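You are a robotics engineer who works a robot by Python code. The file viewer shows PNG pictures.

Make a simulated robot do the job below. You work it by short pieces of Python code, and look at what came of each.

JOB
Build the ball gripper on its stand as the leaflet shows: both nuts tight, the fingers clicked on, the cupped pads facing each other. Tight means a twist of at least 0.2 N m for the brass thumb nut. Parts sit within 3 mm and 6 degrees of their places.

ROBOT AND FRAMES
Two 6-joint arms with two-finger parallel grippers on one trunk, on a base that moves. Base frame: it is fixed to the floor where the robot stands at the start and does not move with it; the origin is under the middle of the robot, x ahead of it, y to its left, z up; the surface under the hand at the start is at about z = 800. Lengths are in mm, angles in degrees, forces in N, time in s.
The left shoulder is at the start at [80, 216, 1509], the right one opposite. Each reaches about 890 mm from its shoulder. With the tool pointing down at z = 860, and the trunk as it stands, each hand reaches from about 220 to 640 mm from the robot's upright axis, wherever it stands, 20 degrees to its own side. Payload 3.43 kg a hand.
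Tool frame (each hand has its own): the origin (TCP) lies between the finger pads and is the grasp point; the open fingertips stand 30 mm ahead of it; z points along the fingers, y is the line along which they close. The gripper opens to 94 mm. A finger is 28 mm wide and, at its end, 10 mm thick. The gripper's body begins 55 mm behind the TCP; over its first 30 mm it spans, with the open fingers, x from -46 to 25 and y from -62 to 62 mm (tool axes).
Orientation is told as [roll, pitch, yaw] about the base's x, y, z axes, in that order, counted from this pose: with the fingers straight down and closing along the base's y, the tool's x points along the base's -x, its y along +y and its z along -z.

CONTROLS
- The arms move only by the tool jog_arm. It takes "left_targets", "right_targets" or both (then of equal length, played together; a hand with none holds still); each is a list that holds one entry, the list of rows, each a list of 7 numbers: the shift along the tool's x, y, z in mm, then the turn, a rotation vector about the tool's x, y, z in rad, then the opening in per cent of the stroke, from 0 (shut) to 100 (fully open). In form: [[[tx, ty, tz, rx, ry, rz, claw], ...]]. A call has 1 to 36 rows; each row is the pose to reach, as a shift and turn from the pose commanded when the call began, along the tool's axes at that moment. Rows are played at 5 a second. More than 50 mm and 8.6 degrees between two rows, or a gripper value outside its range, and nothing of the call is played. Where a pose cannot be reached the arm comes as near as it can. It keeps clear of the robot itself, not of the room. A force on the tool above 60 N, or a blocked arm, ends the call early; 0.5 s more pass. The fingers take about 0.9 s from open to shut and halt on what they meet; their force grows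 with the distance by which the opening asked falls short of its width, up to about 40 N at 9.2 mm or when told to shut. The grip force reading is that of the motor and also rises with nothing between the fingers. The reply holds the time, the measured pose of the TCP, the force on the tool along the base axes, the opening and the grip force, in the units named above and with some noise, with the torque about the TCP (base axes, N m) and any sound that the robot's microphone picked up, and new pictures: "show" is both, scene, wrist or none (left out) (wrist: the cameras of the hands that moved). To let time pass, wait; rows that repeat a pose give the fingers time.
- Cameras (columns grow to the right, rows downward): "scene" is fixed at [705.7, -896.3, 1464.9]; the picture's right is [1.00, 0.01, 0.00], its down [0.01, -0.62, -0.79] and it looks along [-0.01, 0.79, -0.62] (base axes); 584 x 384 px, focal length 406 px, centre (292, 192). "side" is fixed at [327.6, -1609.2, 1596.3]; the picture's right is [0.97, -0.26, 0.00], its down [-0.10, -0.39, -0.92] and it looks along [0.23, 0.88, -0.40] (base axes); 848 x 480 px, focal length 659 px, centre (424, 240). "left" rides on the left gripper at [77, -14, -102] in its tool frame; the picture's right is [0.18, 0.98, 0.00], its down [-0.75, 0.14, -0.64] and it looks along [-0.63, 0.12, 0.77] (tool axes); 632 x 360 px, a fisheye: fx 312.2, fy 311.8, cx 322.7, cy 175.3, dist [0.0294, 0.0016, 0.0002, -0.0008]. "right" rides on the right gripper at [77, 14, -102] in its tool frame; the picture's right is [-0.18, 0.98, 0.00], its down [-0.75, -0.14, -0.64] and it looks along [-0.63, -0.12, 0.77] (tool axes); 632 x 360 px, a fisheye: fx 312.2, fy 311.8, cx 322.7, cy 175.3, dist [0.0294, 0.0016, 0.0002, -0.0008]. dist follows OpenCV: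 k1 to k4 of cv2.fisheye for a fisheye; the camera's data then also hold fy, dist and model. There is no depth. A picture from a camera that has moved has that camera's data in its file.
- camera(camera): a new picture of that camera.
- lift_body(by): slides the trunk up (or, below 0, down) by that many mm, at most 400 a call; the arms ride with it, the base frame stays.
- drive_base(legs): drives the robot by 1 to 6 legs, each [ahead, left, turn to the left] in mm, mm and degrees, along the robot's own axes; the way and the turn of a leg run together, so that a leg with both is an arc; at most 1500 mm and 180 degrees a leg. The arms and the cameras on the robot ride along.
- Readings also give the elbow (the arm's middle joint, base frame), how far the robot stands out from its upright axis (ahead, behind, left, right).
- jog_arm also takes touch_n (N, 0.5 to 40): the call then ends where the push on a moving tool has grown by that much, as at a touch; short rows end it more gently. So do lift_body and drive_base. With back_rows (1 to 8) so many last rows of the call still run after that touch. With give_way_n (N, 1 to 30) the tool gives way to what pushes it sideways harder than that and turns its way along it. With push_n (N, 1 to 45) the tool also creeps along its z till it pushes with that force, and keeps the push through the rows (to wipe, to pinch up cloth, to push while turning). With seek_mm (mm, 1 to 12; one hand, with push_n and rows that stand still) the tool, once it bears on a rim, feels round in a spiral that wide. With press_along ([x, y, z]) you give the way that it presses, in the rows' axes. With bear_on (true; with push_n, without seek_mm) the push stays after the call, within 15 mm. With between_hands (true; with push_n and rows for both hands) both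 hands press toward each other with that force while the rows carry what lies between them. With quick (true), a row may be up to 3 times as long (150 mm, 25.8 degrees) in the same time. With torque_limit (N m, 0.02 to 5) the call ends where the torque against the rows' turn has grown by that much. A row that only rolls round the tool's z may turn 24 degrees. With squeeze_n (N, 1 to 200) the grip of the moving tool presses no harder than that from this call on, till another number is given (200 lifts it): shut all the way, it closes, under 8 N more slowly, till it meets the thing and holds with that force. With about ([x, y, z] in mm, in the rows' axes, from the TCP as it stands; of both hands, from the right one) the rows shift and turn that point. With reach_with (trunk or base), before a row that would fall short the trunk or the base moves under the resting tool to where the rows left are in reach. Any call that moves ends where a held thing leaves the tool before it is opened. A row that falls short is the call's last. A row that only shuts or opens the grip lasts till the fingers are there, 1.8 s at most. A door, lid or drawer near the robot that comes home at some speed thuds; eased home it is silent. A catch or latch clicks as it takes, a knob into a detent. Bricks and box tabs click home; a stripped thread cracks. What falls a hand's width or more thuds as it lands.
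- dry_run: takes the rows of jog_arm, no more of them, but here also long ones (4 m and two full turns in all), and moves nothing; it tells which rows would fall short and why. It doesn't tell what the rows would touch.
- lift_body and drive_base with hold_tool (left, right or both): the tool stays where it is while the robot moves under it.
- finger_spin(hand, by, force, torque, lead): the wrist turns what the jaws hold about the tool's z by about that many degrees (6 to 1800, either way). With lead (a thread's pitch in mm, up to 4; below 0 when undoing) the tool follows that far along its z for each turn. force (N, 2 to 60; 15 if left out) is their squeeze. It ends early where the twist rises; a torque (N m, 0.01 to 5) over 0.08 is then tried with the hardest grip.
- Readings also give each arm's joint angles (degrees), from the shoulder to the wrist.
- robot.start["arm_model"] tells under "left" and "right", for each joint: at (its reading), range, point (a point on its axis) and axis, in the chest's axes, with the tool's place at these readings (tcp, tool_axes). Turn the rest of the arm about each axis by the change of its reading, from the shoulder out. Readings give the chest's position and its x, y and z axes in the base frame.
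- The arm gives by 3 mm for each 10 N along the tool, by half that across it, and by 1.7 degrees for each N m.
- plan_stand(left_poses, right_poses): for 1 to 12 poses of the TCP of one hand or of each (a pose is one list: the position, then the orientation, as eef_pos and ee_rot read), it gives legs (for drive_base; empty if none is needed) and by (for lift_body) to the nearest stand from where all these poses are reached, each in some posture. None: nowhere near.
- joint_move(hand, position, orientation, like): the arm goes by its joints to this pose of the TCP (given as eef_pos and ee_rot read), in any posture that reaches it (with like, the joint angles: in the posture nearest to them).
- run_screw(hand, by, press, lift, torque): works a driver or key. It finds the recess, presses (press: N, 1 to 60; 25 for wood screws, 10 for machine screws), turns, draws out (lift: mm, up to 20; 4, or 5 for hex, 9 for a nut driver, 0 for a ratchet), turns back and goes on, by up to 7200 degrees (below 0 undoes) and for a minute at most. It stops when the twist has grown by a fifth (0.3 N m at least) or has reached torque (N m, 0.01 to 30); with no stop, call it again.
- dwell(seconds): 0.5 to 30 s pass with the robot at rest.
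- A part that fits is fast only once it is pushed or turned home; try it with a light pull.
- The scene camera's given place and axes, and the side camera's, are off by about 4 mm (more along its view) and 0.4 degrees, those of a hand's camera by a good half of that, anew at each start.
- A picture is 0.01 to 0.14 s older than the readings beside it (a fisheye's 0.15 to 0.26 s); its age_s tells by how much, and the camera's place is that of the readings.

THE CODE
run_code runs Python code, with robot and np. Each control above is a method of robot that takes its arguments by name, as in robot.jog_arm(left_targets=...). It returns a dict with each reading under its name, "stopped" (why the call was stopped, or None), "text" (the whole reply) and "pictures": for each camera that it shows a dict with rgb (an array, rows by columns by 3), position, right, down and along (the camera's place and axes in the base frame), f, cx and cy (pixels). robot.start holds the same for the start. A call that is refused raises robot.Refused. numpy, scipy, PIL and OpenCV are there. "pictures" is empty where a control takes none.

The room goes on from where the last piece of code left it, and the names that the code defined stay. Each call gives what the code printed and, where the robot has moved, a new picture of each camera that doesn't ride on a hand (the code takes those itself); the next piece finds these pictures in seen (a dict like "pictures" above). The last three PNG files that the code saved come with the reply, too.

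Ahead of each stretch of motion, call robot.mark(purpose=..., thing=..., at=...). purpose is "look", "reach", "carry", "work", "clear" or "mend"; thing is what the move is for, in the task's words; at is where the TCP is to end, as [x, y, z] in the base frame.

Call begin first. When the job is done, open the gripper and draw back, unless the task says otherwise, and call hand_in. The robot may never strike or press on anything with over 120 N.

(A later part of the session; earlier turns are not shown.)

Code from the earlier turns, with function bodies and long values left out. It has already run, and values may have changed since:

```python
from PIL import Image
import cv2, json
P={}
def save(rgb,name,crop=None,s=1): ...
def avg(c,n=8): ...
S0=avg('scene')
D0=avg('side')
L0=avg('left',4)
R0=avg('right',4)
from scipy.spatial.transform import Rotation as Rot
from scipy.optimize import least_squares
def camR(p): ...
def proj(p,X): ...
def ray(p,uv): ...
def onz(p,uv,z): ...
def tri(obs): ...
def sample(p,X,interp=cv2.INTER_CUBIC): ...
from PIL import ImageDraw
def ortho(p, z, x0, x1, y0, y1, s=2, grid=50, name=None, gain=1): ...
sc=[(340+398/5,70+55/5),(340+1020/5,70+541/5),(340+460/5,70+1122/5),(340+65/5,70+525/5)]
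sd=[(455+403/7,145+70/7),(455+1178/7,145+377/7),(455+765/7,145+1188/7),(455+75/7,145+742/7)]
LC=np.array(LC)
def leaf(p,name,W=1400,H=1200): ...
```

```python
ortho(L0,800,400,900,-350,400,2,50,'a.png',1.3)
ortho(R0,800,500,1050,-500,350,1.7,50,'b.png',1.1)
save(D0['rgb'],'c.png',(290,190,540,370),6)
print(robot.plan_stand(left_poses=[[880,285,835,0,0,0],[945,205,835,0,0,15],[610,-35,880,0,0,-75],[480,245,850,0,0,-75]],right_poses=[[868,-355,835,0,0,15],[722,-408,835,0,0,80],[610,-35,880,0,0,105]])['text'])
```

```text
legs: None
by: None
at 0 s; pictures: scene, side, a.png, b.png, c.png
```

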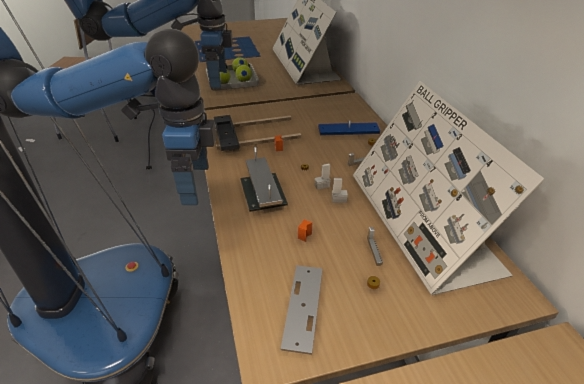

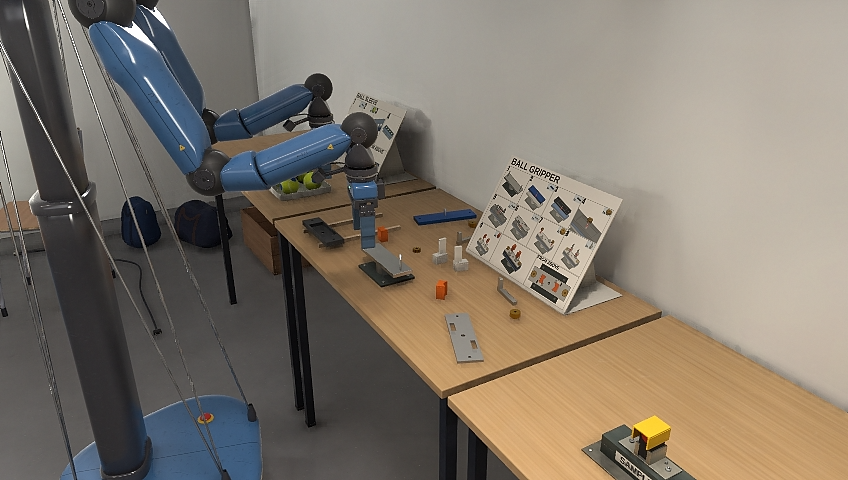

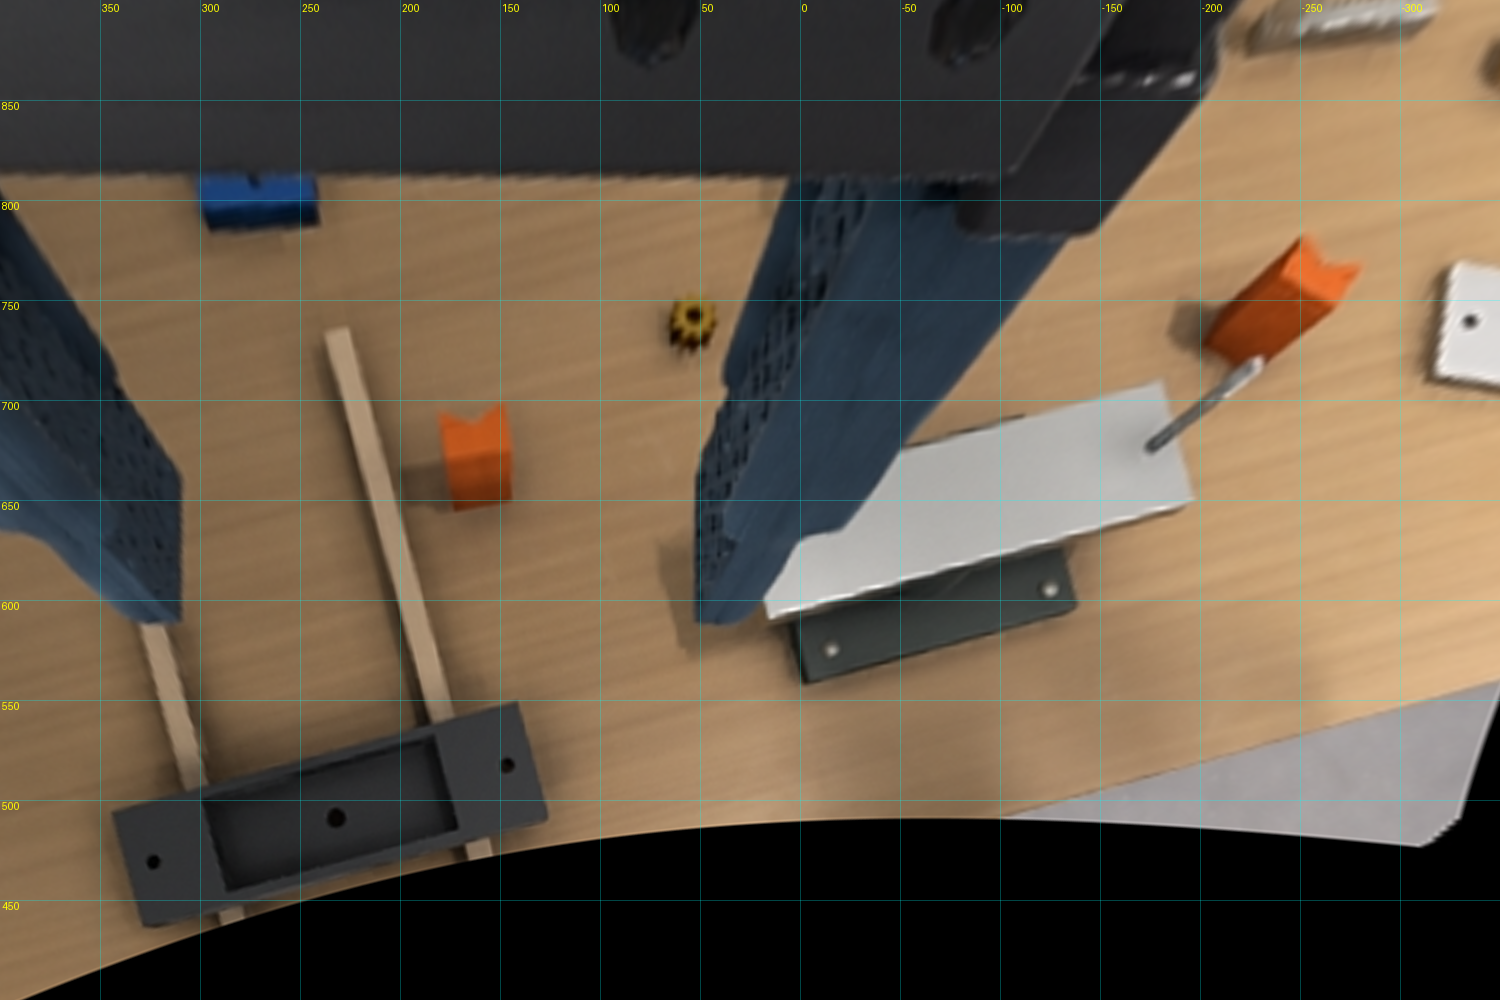

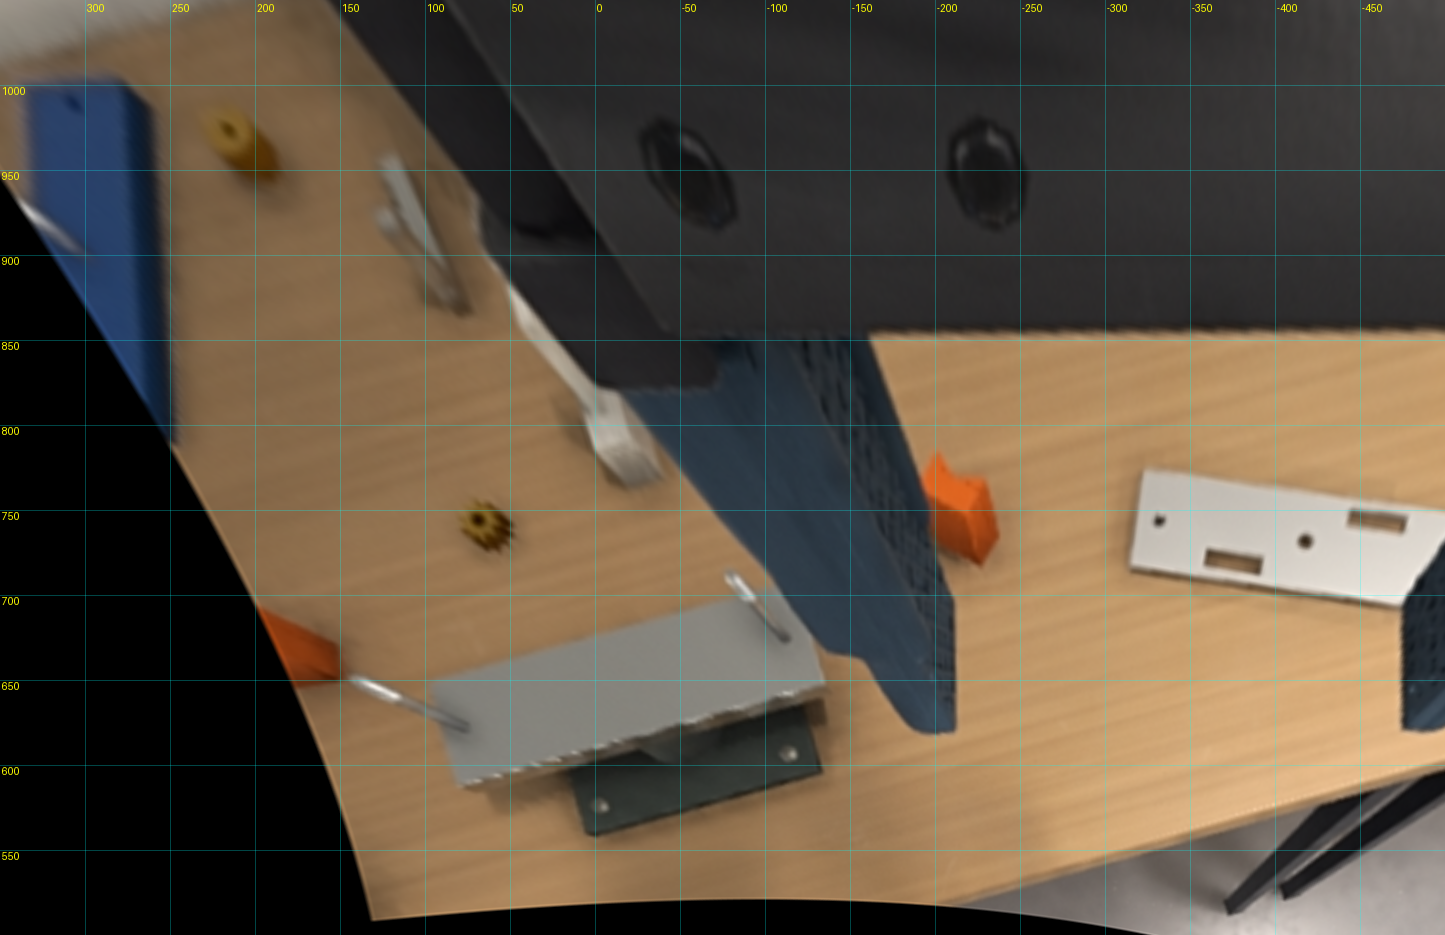

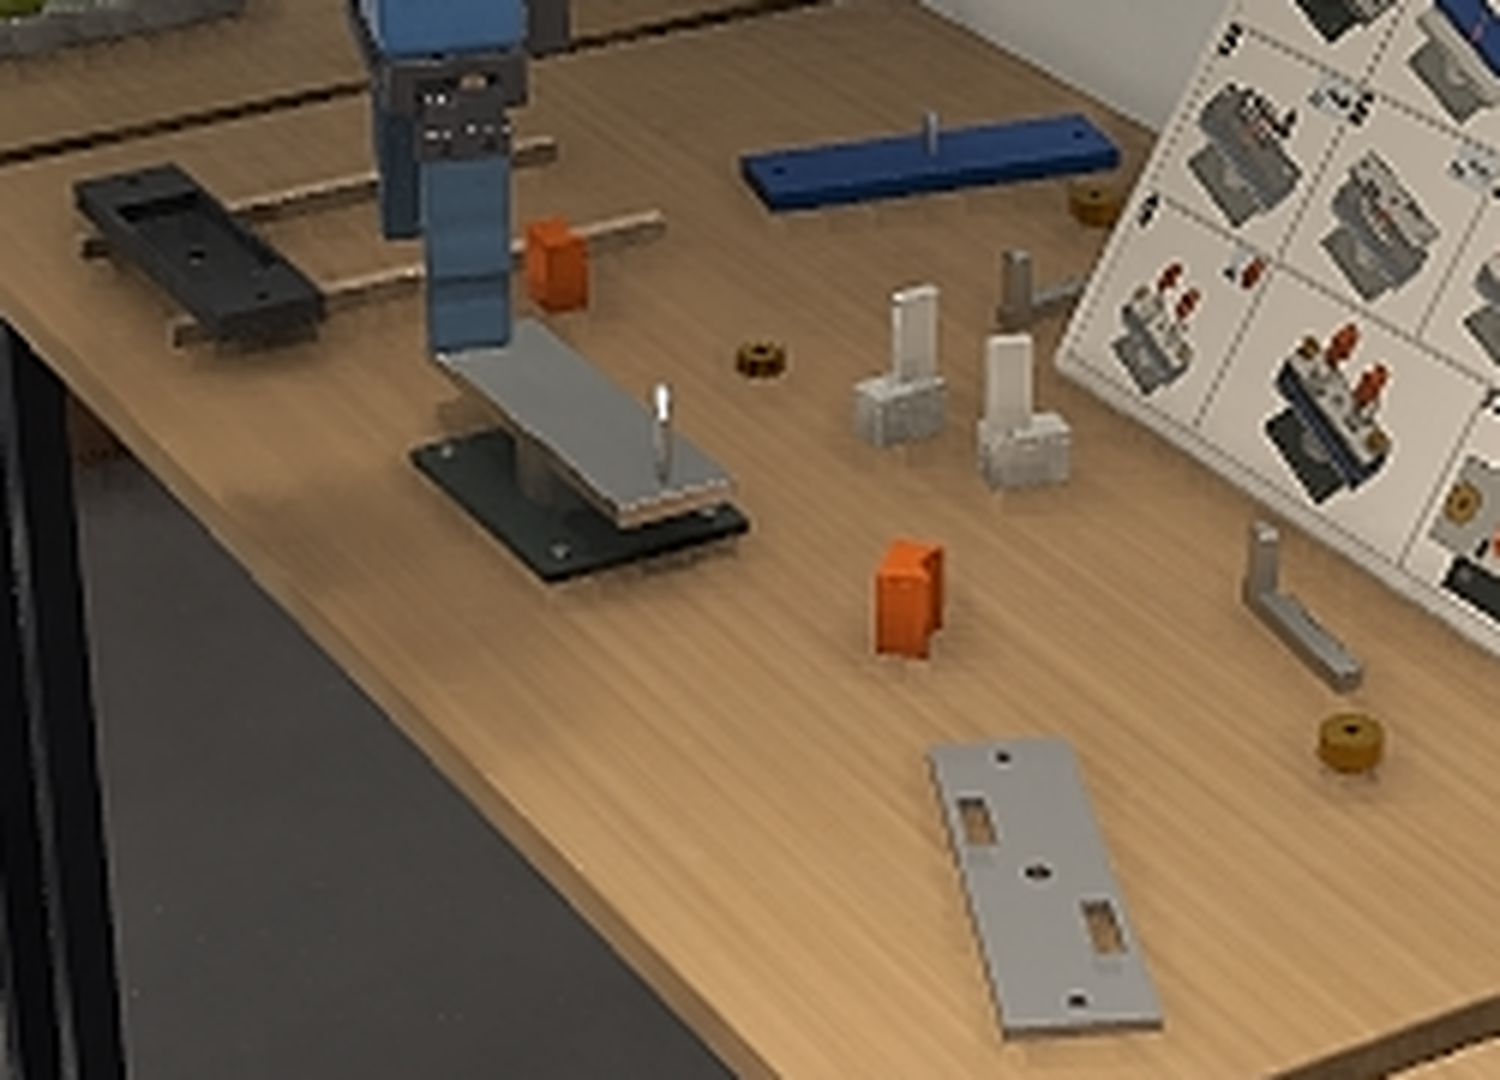

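```python
def avg(c,n=6):
    a=[];ps=[];rs=[]
    for i in range(n):
        r=robot.camera(camera=c); p=r['pictures'][c]; a.append(p['rgb'].astype(float)); ps.append(p); rs.append(r)
    p=dict(p); p['rgb']=np.mean(a,0); p['cam']=c
    p['sd']=np.std([q['position'] for q in ps],0)
    for k in ['position','right','down','along']: p[k]=np.mean([q[k] for q in ps],0)
    U,_,Vt=np.linalg.svd(camR(p)); Rm=U@Vt; p['right'],p['down'],p['along']=Rm
    p['raw']=(p['position'].copy(),Rm.copy())
    return p
r=robot.camera(camera='left'); print(r.keys(), r['text'])
S0=avg('scene',8); D0=avg('side',8); L0=avg('left'); R0=avg('right'); print(L0['sd'],L0['position'],R0['position'])
V={'S0':S0,'D0':D0,'L0':L0,'R0':R0}
OBS=[]
def addc(v,x0,y0,s,d):
    for k,(a,b) in d.items(): OBS.append((v,k,np.array([x0+a/s,y0+b/s])))
def addo(v,z,x1,y1,s,d):
    for k,(a,b) in d.items(): OBS.append((v,k,proj(V[v],[x1-b/s,y1-a/s,z])))
addc('D0',290,190,6,dict(cL=(1003,757),cM=(1037,872),cR=(1077,1000),sNL=(446,452),sNR=(559,551),pin=(761,351),nB=(1350,729),nA=(1094,190),Rb=(662,482),Rt=(662,386),bN=(778,171),bF=(1076,135),bb=(932,153),bt=(932,114),hR=(263,295),hL=(133,182),pNR=(617,508),pFR=(733,482),pNL=(436,356)))
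addc('S0',200,100,7,dict(sNL=(318,560),sNR=(375,740),pin=(734,463),nA=(1207,283),Rb=(491,692),Rt=(486,590),Lb=(390,424),Lt=(386,325),bN=(861,194),bF=(1223,186),bb=(1046,193),bt=(1047,144),hR=(207,303),hL=(155,122),pNR=(417,727),pFR=(578,703),pNL=(323,424),pFL=(452,403)))
addc('S0',240,200,7,dict(cL=(480,499),cM=(443,733),cR=(400,1008),nB=(937,566)))
addo('L0',800,900,400,2,dict(sNL=(831,650),sNR=(1050,590),pin=(694,315),Rb=(1152,447),Rt=(1261,361),hR=(507,765),hL=(153,861),cL=(1470,321),bN=(254,180),pNR=(1194,499),pFR=(1162,381),pNL=(770,617)))
addo('R0',800,1050,350,1.7,dict(sNL=(600,806),sNR=(789,754),pin=(478,520),nA=(229,130),bF=(72,102),Rb=(787,638),Rt=(729,572),Lb=(466,728),Lt=(350,678),cL=(1159,520),cM=(1305,541),pNR=(825,683),pNL=(458,786),pFL=(430,683)))
CAL={c:np.zeros(6) for c in ['scene','side','left','right']}
def fix(p,cal=None,ex=None):
    cal=CAL[p['cam']] if cal is None else cal
    if ex is not None: cal=cal+ex
    pos,Rm=p['raw']; q=dict(p); q['position']=pos+Rm.T@cal[:3]
    R2=Rot.from_rotvec(np.radians(cal[3:])).as_matrix().T@Rm
    q['right'],q['down'],q['along']=R2; return q
def BA(verbose=True):
    names=sorted({k for v,k,_ in OBS if sum(1 for o in OBS if o[1]==k)>1}); cams=list(CAL)
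    ob=[o for o in OBS if o[1] in names]
    X0=[tri([(fix(V[v]),uv) for v,k,uv in ob if k==n])[0] for n in names]
    def f(x):
        cal={c:x[6*i:6*i+6] for i,c in enumerate(cams)}; X=x[24:].reshape(-1,3); W={v:fix(V[v],cal[V[v]['cam']]) for v in {o[0] for o in ob}}
        res=[(proj(W[v],X[names.index(k)])-uv)/0.4 for v,k,uv in ob]
        for c in cams: res.append(cal[c]/(np.array([3,3,5,.3,.3,.3])*(1 if c in('scene','side') else .55)))
        return np.concatenate(res)
    s=least_squares(f,np.concatenate([CAL[c] for c in cams]+X0),loss='soft_l1',f_scale=1.5)
    for i,c in enumerate(cams): CAL[c]=s.x[6*i:6*i+6]; print(c,CAL[c].round(2))
    PT={n:s.x[24+3*i:27+3*i] for i,n in enumerate(names)}
    if verbose:
        for n in names: print(n,PT[n].round(1),[(v,(s.fun[2*j:2*j+2]*.4).round(1).tolist()) for j,(v,k,uv) in enumerate(ob) if k==n and np.abs(s.fun[2*j:2*j+2]).max()>1.5])
    for v in V: V[v]=fix(V[v])
    return PT
PT=BA()
d=lambda a,b: np.linalg.norm(PT[a]-PT[b])
print(d('cL','cR'),d('hL','hR'),d('bN','bF'),d('Lb','Rb'),d('Lt','Rt'))
```

```text
dict_keys(['stopped', 'text', 'taken', 'pictures']) taken
[5.68434189e-14 0.00000000e+00 0.00000000e+00] [ 422.6  143.1 1156.7] [ 452.7 -304.2 1156.7]
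scene [-1.02 -0.47 -3.54 -0.16  0.18  0.03]
side [ 1.43  1.2   0.85 -0.07 -0.39  0.14]
left [-0.35  0.73 -2.55 -0.06 -0.06 -0.13]
right [ 0.66 -0.95  1.76  0.03 -0.08  0.09]
Lb [598.6  21.7 849.3] []
Lt [599.4  25.  893.1] []
Rb [ 645.4 -138.4  846.5] []
Rt [ 645.4 -138.3  892. ] []
bF [965.4 277.3 814.9] []
bN [796.5 267.8 814.7] []
bb [882.  268.7 815.7] []
bt [881.8 272.6 837.6] []
cL [ 736.  -330.9  808. ] []
cM [ 723.7 -414.5  808.1] []
cR [ 711.4 -499.   808.9] []
hL [465.1 309.  828.5] []
hR [510.  145.1 828.9] []
nA [943.7 183.6 819.6] []
nB [ 866.3 -365.   820.1] []
pFL [621.9  40.9 848. ] []
pFR [ 675.1 -143.2  845.8] []
pNL [571.3  29.2 844.9] [('D0', [-1.6, -1.5]), ('R0', [-0.6, 0.2])]
pNR [ 622.4 -157.4  846.3] [('D0', [0.8, 0.2])]
pin [734.2  54.3 811.7] []
sNL [571.8 -13.3 810.7] []
sNR [ 601.7 -120.6  810.4] []
169.92748967823482 169.87913523931502 169.09860733095752 166.8449204936734 169.64595514277232
at 0 s; pictures: none, as the robot has not moved
```

```python
S0,D0,L0,R0=V['S0'],V['D0'],V['L0'],V['R0']
for a,b in zip(sc,sd):
    X,e=tri([(S0,a),(D0,b)]); print('leaf',X.round(1),e)
for a,b in [((167,273),(252,418)),((122,339),(227,478)),((131,266),(205,416))]:
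    X,e=tri([(S0,a),(D0,b)]); print('foot',X.round(1),e)
for uv in [(443,394),(277,222),(661,312),(438,188)]: print('table',onz(D0,uv,803).round(0))
# stay: direction from two views
def line3(pa,a1,a2,pb,b1,b2):
    n1=np.cross(ray(pa,a1),ray(pa,a2)); n2=np.cross(ray(pb,b1),ray(pb,b2)); dd=np.cross(n1,n2); return dd/dd[2]
print(line3(S0,(167,273),(80,118),D0,(252,418),(150,160)))
AM=robot.start['arm_model']
def fk(h,q):
    m=AM[h]; Rm=np.eye(3); t=np.zeros(3); pts=[]
    for i in range(7):
        a=np.array(m['axis'][i]); p=np.array(m['point'][i]); pts.append(Rm@p+t)
        if np.linalg.norm(a)<.5: continue
        Ri=Rot.from_rotvec(a/np.linalg.norm(a)*np.radians(q[i]-m['at'][i])).as_matrix()
        t=t+Rm@(p-Ri@p); Rm=Rm@Ri
    return Rm@np.array(m['tcp'])+t,Rm@np.array(m['tool_axes']).T,np.array(pts)
R00=np.diag([-1.,1,-1])
def RR(rpy): return Rot.from_euler('xyz',rpy,degrees=True).as_matrix()@R00
def rpy(Rm): return Rot.from_matrix(Rm@R00).as_euler('xyz',degrees=True)
def Rz(a): return Rot.from_euler('z',a,degrees=True).as_matrix()
def ik(h,pos,ori,base,cz,q0=None):
    Rb=Rz(base[2]); o=np.array([base[0],base[1],cz]); p=Rb.T@(np.array(pos)-o); Rt=Rb.T@RR(ori)
    idx=[0,1,3,4,5,6]; rg=np.array(AM[h]['range'])[idx]; q=np.array(q0 if q0 is not None else AM[h]['at'],float)
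    def f(x):
        q[idx]=x; a,b,_=fk(h,q); return np.r_[a-p,200*Rot.from_matrix(b@Rt.T).as_rotvec()]
    s=least_squares(f,np.clip(q[idx],rg[:,0]+.1,rg[:,1]-.1),bounds=(rg[:,0],rg[:,1])); f(s.x)
    return round(np.linalg.norm(s.fun),1),q.round(0),(Rb@fk(h,q)[2][3]+o).round(0)
TY=15.7; U=Rz(TY)[:,0]; W_=Rz(TY)[:,1]
for u,v in [(200,-190),(240,-190)]:
    b=list((u*U+v*W_)[:2])+[TY]; print(b)
    for cz in [1508,1400,1300,1200]:
        print(cz)
        for n,h,p,o in [('blue','left',[881,272,836],[0,0,3]),('nutA','left',[944,184,836],[0,0,15]),('stand','left',[622,-57,880],[0,0,-74]),('standhi','left',[622,-57,1020],[0,0,-74]),('hous','left',[488,227,845],[0,0,-74]),('cover','right',[724,-414,835],[0,0,82]),('nutB','right',[866,-365,835],[0,0,15]),('rackA','left',[875,80,855],[0,0,15])]:
            print('   ',n,*ik(h,p,o,b,cz))
```

```text
leaf [1003.9   33.8 1073.4] [array([0.23, 0.26]), array([-0.24, -0.2 ])]
leaf [1120.  -352.6 1069.8] [array([ 1.31, -0.04]), array([-0.82,  0.22])]
leaf [ 981.1 -387.2  806.7] [array([0.49, 0.19]), array([-0.42, -0.05])]
leaf [868.4  18.3 805.2] [array([0.4 , 0.37]), array([-0.44, -0.29])]
foot [219.4 126.  262.3] [array([-0.07, -0.09]), array([0.1, 0.1])]
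foot [ 158.9 -179.8  311.6] [array([-1.39, -1.52]), array([1.88, 1.57])]
foot [ 82.8 138.7 287.3] [array([-0.24, -0.31]), array([0.34, 0.35])]
table [ 625. -600.  803.]
table [359. 387. 803.]
table [1212. -430.  803.]
table [940. 565. 803.]
[-0.1930899   0.01325999  1.        ]
[np.float64(243.95243402070983), np.float64(-128.79134262585825), 15.7]
1508
    blue 89.0 [ -0.  46.   0.  12.   0. -45. -13.] [ 537.  177. 1281.]
    nutA 119.1 [ -9.  47.   0.  12.   0. -42.   8.] [ 550.  136. 1287.]
    stand 0.0 [-39.   7.   0.  78.   0. -84. -50.] [ 336.   68. 1153.]
    standhi 0.0 [ -39.    7.    0.  103.    0. -110.  -50.] [ 337.   68. 1153.]
    hous 0.0 [  14.  -13.    0.   92.   -0.  -79. -103.] [ 222.   78. 1147.]
    cover 0.0 [ 32.   3.   0.  73.  -0. -77. -98.] [ 435. -331. 1149.]
    nutB 0.0 [ 22.  33.   0.  28.   0. -61. -21.] [ 606. -338. 1224.]
    rackA 60.1 [-18.  46.   0.  12.   0. -49.  17.] [ 549.   91. 1284.]
1400
    blue 39.4 [ -0.  54.   0.  12.   0. -59. -13.] [ 565.  184. 1216.]
    nutA 69.8 [ -9.  55.   0.  12.   0. -55.   8.] [ 577.  139. 1221.]
    stand 0.0 [ -39.    6.    0.   98.    0. -104.  -50.] [ 332.   70. 1044.]
    standhi 43.3 [ -39.    7.    0.  118.    0. -115.  -50.] [ 336.   68. 1045.]
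    hous 0.0 [  14.  -15.    0.  114.   -0.  -98. -103.] [ 209.   71. 1041.]
    cover 0.0 [ 32.   0.   0.  97.  -0. -97. -98.] [ 417. -326. 1038.]
    nutB 0.0 [ 22.  22.   0.  67.   0. -90. -21.] [ 550. -333. 1079.]
    rackA 12.9 [-18.  55.   0.  12.   0. -65.  17.] [ 579.   90. 1221.]
1300
    blue 6.2 [ -0.  62.   0.  12.   0. -73. -13.] [ 587.  191. 1163.]
    nutA 36.7 [ -9.  63.   0.  12.   0. -68.   8.] [ 599.  142. 1167.]
    stand 21.3 [ -39.    8.    0.  112.    0. -115.  -50.] [339.  67. 946.]
    standhi 96.2 [ -39.    8.    0.  131.    0. -115.  -50.] [340.  67. 946.]
    hous 5.7 [  14.  -13.    0.  130.   -0. -115. -103.] [221.  77. 939.]
    cover 0.0 [  32.    3.    0.  112.   -0. -115.  -98.] [ 432. -330.  940.]
    nutB 0.0 [  22.   23.    0.   84.    0. -107.  -21.] [ 553. -333.  981.]
    rackA 0.0 [-18.  48.   0.  44.   0. -92.  17.] [ 557.   91. 1086.]
1200
    blue 0.0 [ -0.  56.   0.  42.   0. -98. -13.] [ 573.  187. 1031.]
    nutA 15.0 [ -9.  71.   0.  12.   0. -80.   8.] [ 614.  144. 1117.]
    stand 75.3 [ -39.    7.    0.  126.    0. -115.  -50.] [336.  68. 845.]
    standhi 147.4 [ -39.   12.    0.  139.    0. -115.  -50.] [362.  57. 853.]
    hous 58.1 [  14.  -16.    0.  145.   -0. -115. -103.] [204.  68. 842.]
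    cover 54.4 [  32.    1.    0.  127.   -0. -115.  -98.] [ 421. -327.  838.]
    nutB 30.1 [  22.   25.    0.   97.    0. -115.  -21.] [ 564. -334.  887.]
    rackA 0.0 [ -18.   50.    0.   59.    0. -109.   17.] [562.  90. 994.]
[np.float64(282.460103877769), np.float64(-117.96732478682368), 15.7]
1508
    blue 62.9 [ -0.  44.   0.  12.   0. -47. -12.] [ 571.  186. 1276.]
    nutA 92.4 [ -9.  46.   0.  12.   0. -44.   9.] [ 584.  143. 1282.]
    stand 0.0 [-43.   2.   0.  84.   0. -85. -46.] [ 344.   89. 1147.]
    standhi 0.0 [ -43.    2.    0.  108.    0. -111.  -46.] [ 347.   87. 1148.]
    hous 0.0 [  16.  -19.    0.   97.   -0.  -78. -106.] [ 231.   68. 1153.]
    cover 0.0 [  35.   -2.    0.   80.   -0.  -78. -102.] [ 440. -312. 1145.]
    nutB 0.0 [ 23.  22.   0.  48.   0. -70. -23.] [ 583. -327. 1185.]
    rackA 35.8 [-19.  45.   0.  12.   0. -52.  18.] [ 583.   96. 1279.]
1400
    blue 13.0 [ -0.  53.   0.  12.   0. -63. -12.] [ 601.  194. 1212.]
    nutA 42.9 [ -9.  54.   0.  12.   0. -59.   9.] [ 614.  147. 1217.]
    stand 0.0 [ -43.    1.    0.  103.    0. -105.  -46.] [ 342.   90. 1039.]
    standhi 46.2 [ -43.    2.    0.  124.    0. -115.  -46.] [ 343.   89. 1039.]
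    hous 0.0 [  16.  -22.    0.  118.   -0.  -97. -106.] [ 216.   59. 1050.]
    cover 0.0 [  35.   -5.    0.  102.   -0.  -97. -102.] [ 423. -306. 1036.]
    nutB 0.0 [ 23.  16.   0.  77.   0. -93. -23.] [ 550. -322. 1061.]
    rackA 0.0 [-19.  42.   0.  37.   0. -79.  18.] [ 570.   97. 1156.]
1300
    blue 0.0 [ -0.  45.   0.  46.   0. -91. -12.] [ 574.  187. 1072.]
    nutA 9.7 [ -9.  62.   0.  12.   0. -73.   9.] [ 636.  149. 1164.]
    stand 24.4 [ -43.    2.    0.  118.    0. -115.  -46.] [347.  87. 940.]
    standhi 99.2 [ -43.    2.    0.  137.    0. -115.  -46.] [345.  88. 939.]
    hous 2.0 [  16.  -19.    0.  135.   -0. -115. -106.] [229.  67. 946.]
    cover 1.5 [  35.   -2.    0.  118.   -0. -115. -102.] [ 438. -311.  937.]
    nutB 0.0 [  23.   17.    0.   93.    0. -110.  -23.] [ 558. -323.  965.]
    rackA 0.0 [ -19.   39.    0.   61.    0. -100.   18.] [ 556.   97. 1041.]
1200
    blue 0.0 [  -0.   47.    0.   61.    0. -108.  -12.] [579. 188. 978.]
    nutA 0.0 [ -9.  58.   0.  38.   0. -97.   9.] [ 626.  148. 1041.]
    stand 78.1 [ -43.    2.    0.  132.    0. -115.  -46.] [342.  89. 839.]
    standhi 151.4 [ -43.    6.    0.  146.    0. -115.  -46.] [366.  77. 843.]
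    hous 56.2 [  16.  -21.    0.  147.   -0. -115. -106.] [220.  61. 848.]
    cover 55.6 [  35.   -5.    0.  133.   -0. -115. -102.] [ 424. -306.  836.]
    nutB 40.6 [  23.   18.    0.  107.    0. -115.  -23.] [ 562. -324.  866.]
    rackA 1.1 [ -19.   42.    0.   73.    0. -115.   18.] [572.  96. 958.]
at 0 s; pictures: none, as the robot has not moved
```

```python
LOG=[]
MNT={}
ca=np.array(robot.start['chest axes']).T
for h,p,sy in [('left',L0,-1),('right',R0,1)]:
    Rt=ca@np.array(AM[h]['tool_axes']).T; u_,_,v_=np.linalg.svd(Rt); Rt=u_@v_
    MNT[h]=(np.array([76.75,14.5*sy,-102.1]),p['raw'][1]@Rt)
def tcp_of(p):
    pos,Rm=p['raw']; m,Rc=MNT[p['cam']]; Rt=Rm.T@Rc; return pos-Rt@m,Rt
def tcp(h): return tcp_of(avg(h,1))
def rep(r,h):
    global LAST
    LAST=r; p,Rt=tcp(h); LOG.append((h,r[h+'_eef_pos'],r[h+'_ee_rot'],p,Rt))
    print(f"t={r['clock']} stop={r['stopped']} tcp={p.round(2)} rpy={rpy(Rt).round(2)} read={r[h+'_eef_pos']} {r[h+'_ee_rot']} F={r[h+'_wrist_force']} T={r[h+'_ft_torque']} w={r[h+'_width']} g={r[h+'_gripper_force']} q={r[h+'_joint angles']} chest={r['chest position']}")
    std={'stopped','text','clock','pictures','trunk travel left (down, up)','robot x, y, heading','stands out','chest position','chest axes'}
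    for k in r:
        if k not in std and k not in robot.start: print('   ',k,':',r[k])
print(rpy(tcp('left')[1]),tcp('left')[0],tcp('right')[0])
robot.mark(purpose='reach',thing='blue base plate',at=[750,177,1055])
r=robot.drive_base(legs=[[294,-152,15.7]])
print(r['text']); rep(r,'left'); rep(r,'right')
def snap(name,c,n=6):
    V[name]=fix(avg(c,n)); return V[name]
L1=snap('L1','left'); R1=snap('R1','right')
save(L1['rgb'][::-1,::-1],'a.png',s=2); save(R1['rgb'][::-1,::-1],'b.png',s=2)
```

```text
[ 8.15990010e-15 -5.72957759e-03  9.35932458e-17] [ 499.36020962  157.6        1054.60767551] [ 529.44854925 -318.71788511 1054.60145104]
clock: 3.5
left_eef_pos: [747.0, 179.5, 1054.9]
left_ee_rot: [0.0, -0.1, 15.9]
left_wrist_force: [0.3, -0.6, -0.1]
left_ft_torque: [0.03, 0.01, -0.03]
left_width: 93.9
left_gripper_force: 0.1
left_joint angles: [-7.9, 13.2, 0.0, 100.9, 0.0, -114.1, 7.9]
left_elbow: [443.0, 135.6, 1167.0]
right_eef_pos: [906.8, -270.3, 1055.1]
right_ee_rot: [0.0, -0.1, 15.9]
right_wrist_force: [0.5, 0.3, 0.2]
right_ft_torque: [-0.02, -0.01, -0.02]
right_width: 94.0
right_gripper_force: 0.1
right_joint angles: [12.9, 18.9, 0.0, 92.7, 0.0, -111.6, -12.9]
right_elbow: [600.0, -289.3, 1177.0]
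trunk travel left (down, up): [-840.0, 0.0]
robot x, y, heading: [310.3, -109.5, 15.8]
stands out: [575.0, 381.0, 381.0, 380.0]
chest position: [310.6, -111.6, 1508.5]
chest axes: [[0.9612, 0.2759, 0.0004], [-0.2759, 0.9612, -0.0004], [-0.0005, 0.0003, 1.0]]
t=3.5 stop=None tcp=[ 748.12  179.1  1055.53] rpy=[ 0.04 -0.09 15.99] read=[747.0, 179.5, 1054.9] [0.0, -0.1, 15.9] F=[0.3, -0.6, -0.1] T=[0.03, 0.01, -0.03] w=93.9 g=0.1 q=[-7.9, 13.2, 0.0, 100.9, 0.0, -114.1, 7.9] chest=[310.6, -111.6, 1508.5]
t=3.5 stop=None tcp=[ 905.49 -270.42 1055.52] rpy=[-0.09  0.08 15.97] read=[906.8, -270.3, 1055.1] [0.0, -0.1, 15.9] F=[0.5, 0.3, 0.2] T=[-0.02, -0.01, -0.02] w=94.0 g=0.1 q=[12.9, 18.9, 0.0, 92.7, 0.0, -111.6, -12.9] chest=[310.6, -111.6, 1508.5]
at 4 s; pictures: scene, side, a.png, b.png
```

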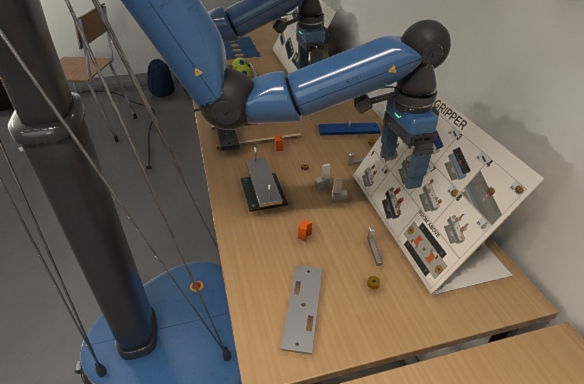

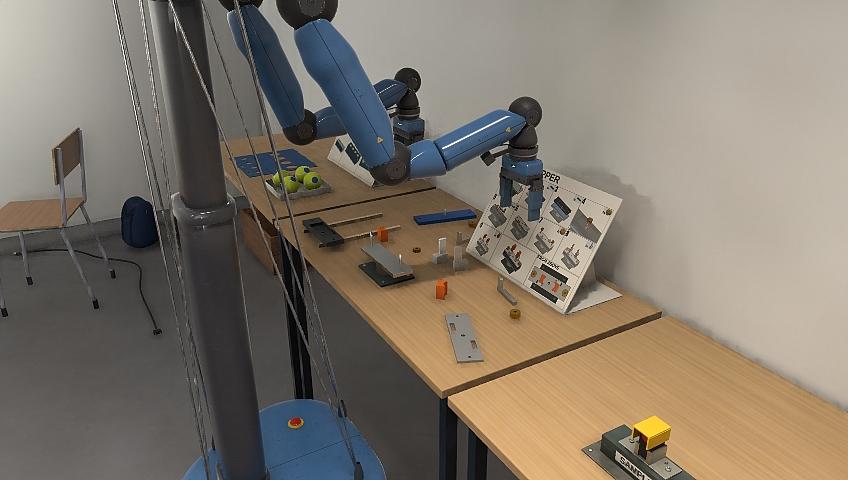

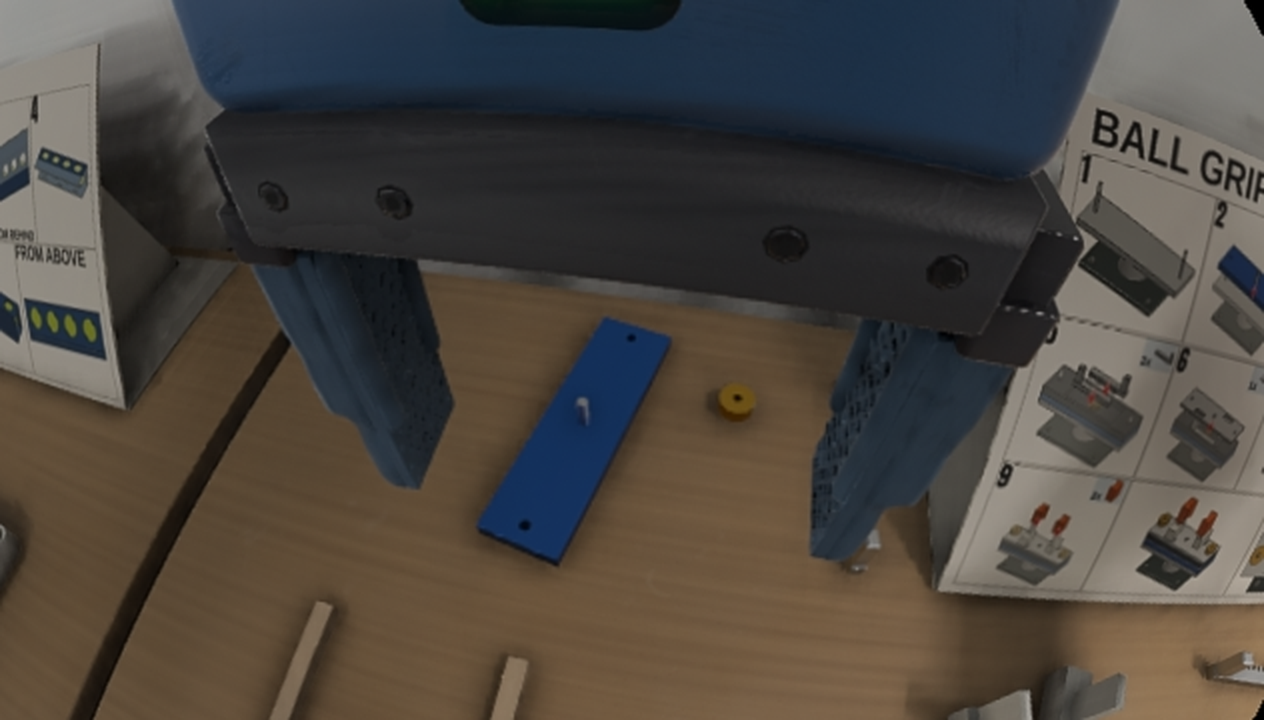

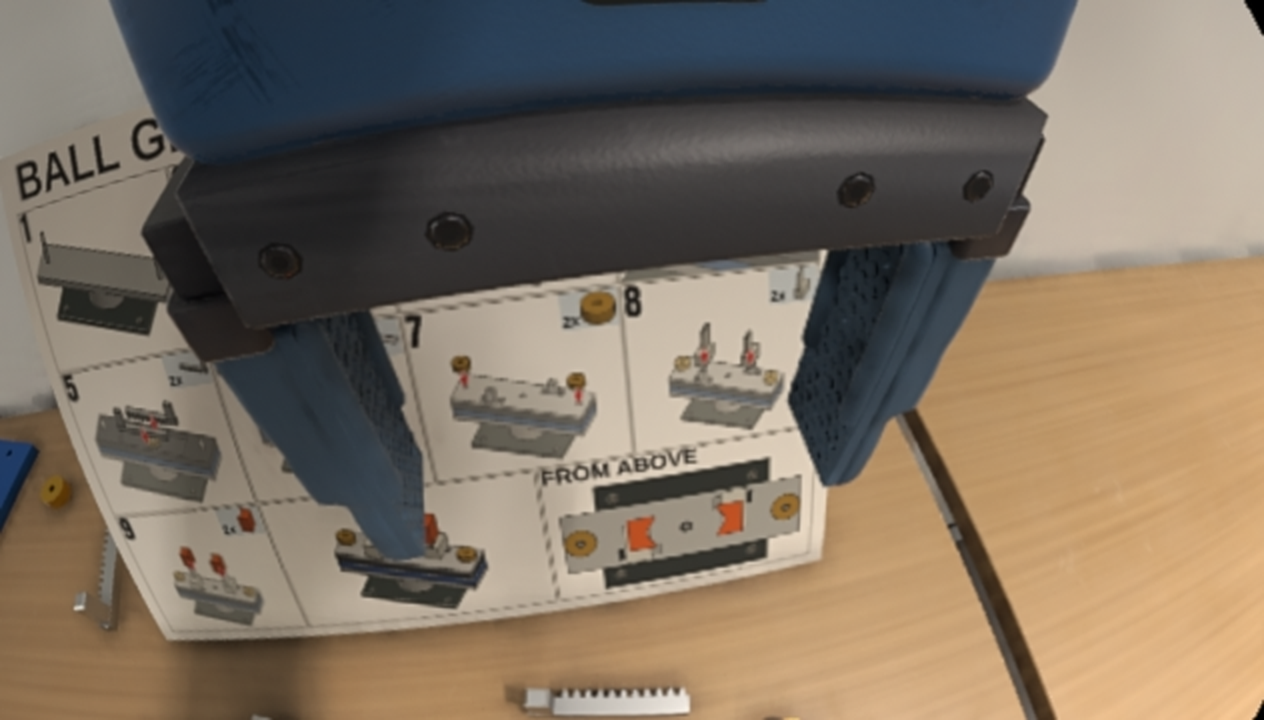

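```python
for h in ['left','right']:
    p,Rt=tcp(h); print(p,rpy(Rt))
LC=np.array([[1003.9,33.8,1073.4],[1117,-360,1071],[981.1,-383,806],[868.4,14,806]])
leaf(R1,'a.png'); 
ortho(L1,815,740,1000,40,340,4,20,'b.png',1.5)
save(R1['rgb'][::-1,::-1],'c.png',(240,220,420,360),8)
r=robot.dry_run(left_targets=[[[0,0,0,0,0,0,100]]]); print(r['text'])
```

```text
[ 748.11758543  179.10149241 1055.53133482] [ 0.04355072 -0.08970149 15.99131785]
[ 905.49338901 -270.4220884  1055.52236765] [-0.09438963  0.07595745 15.97051825]
every row is in reach
at 4 s; pictures: scene, side, a.png, b.png, c.png
```

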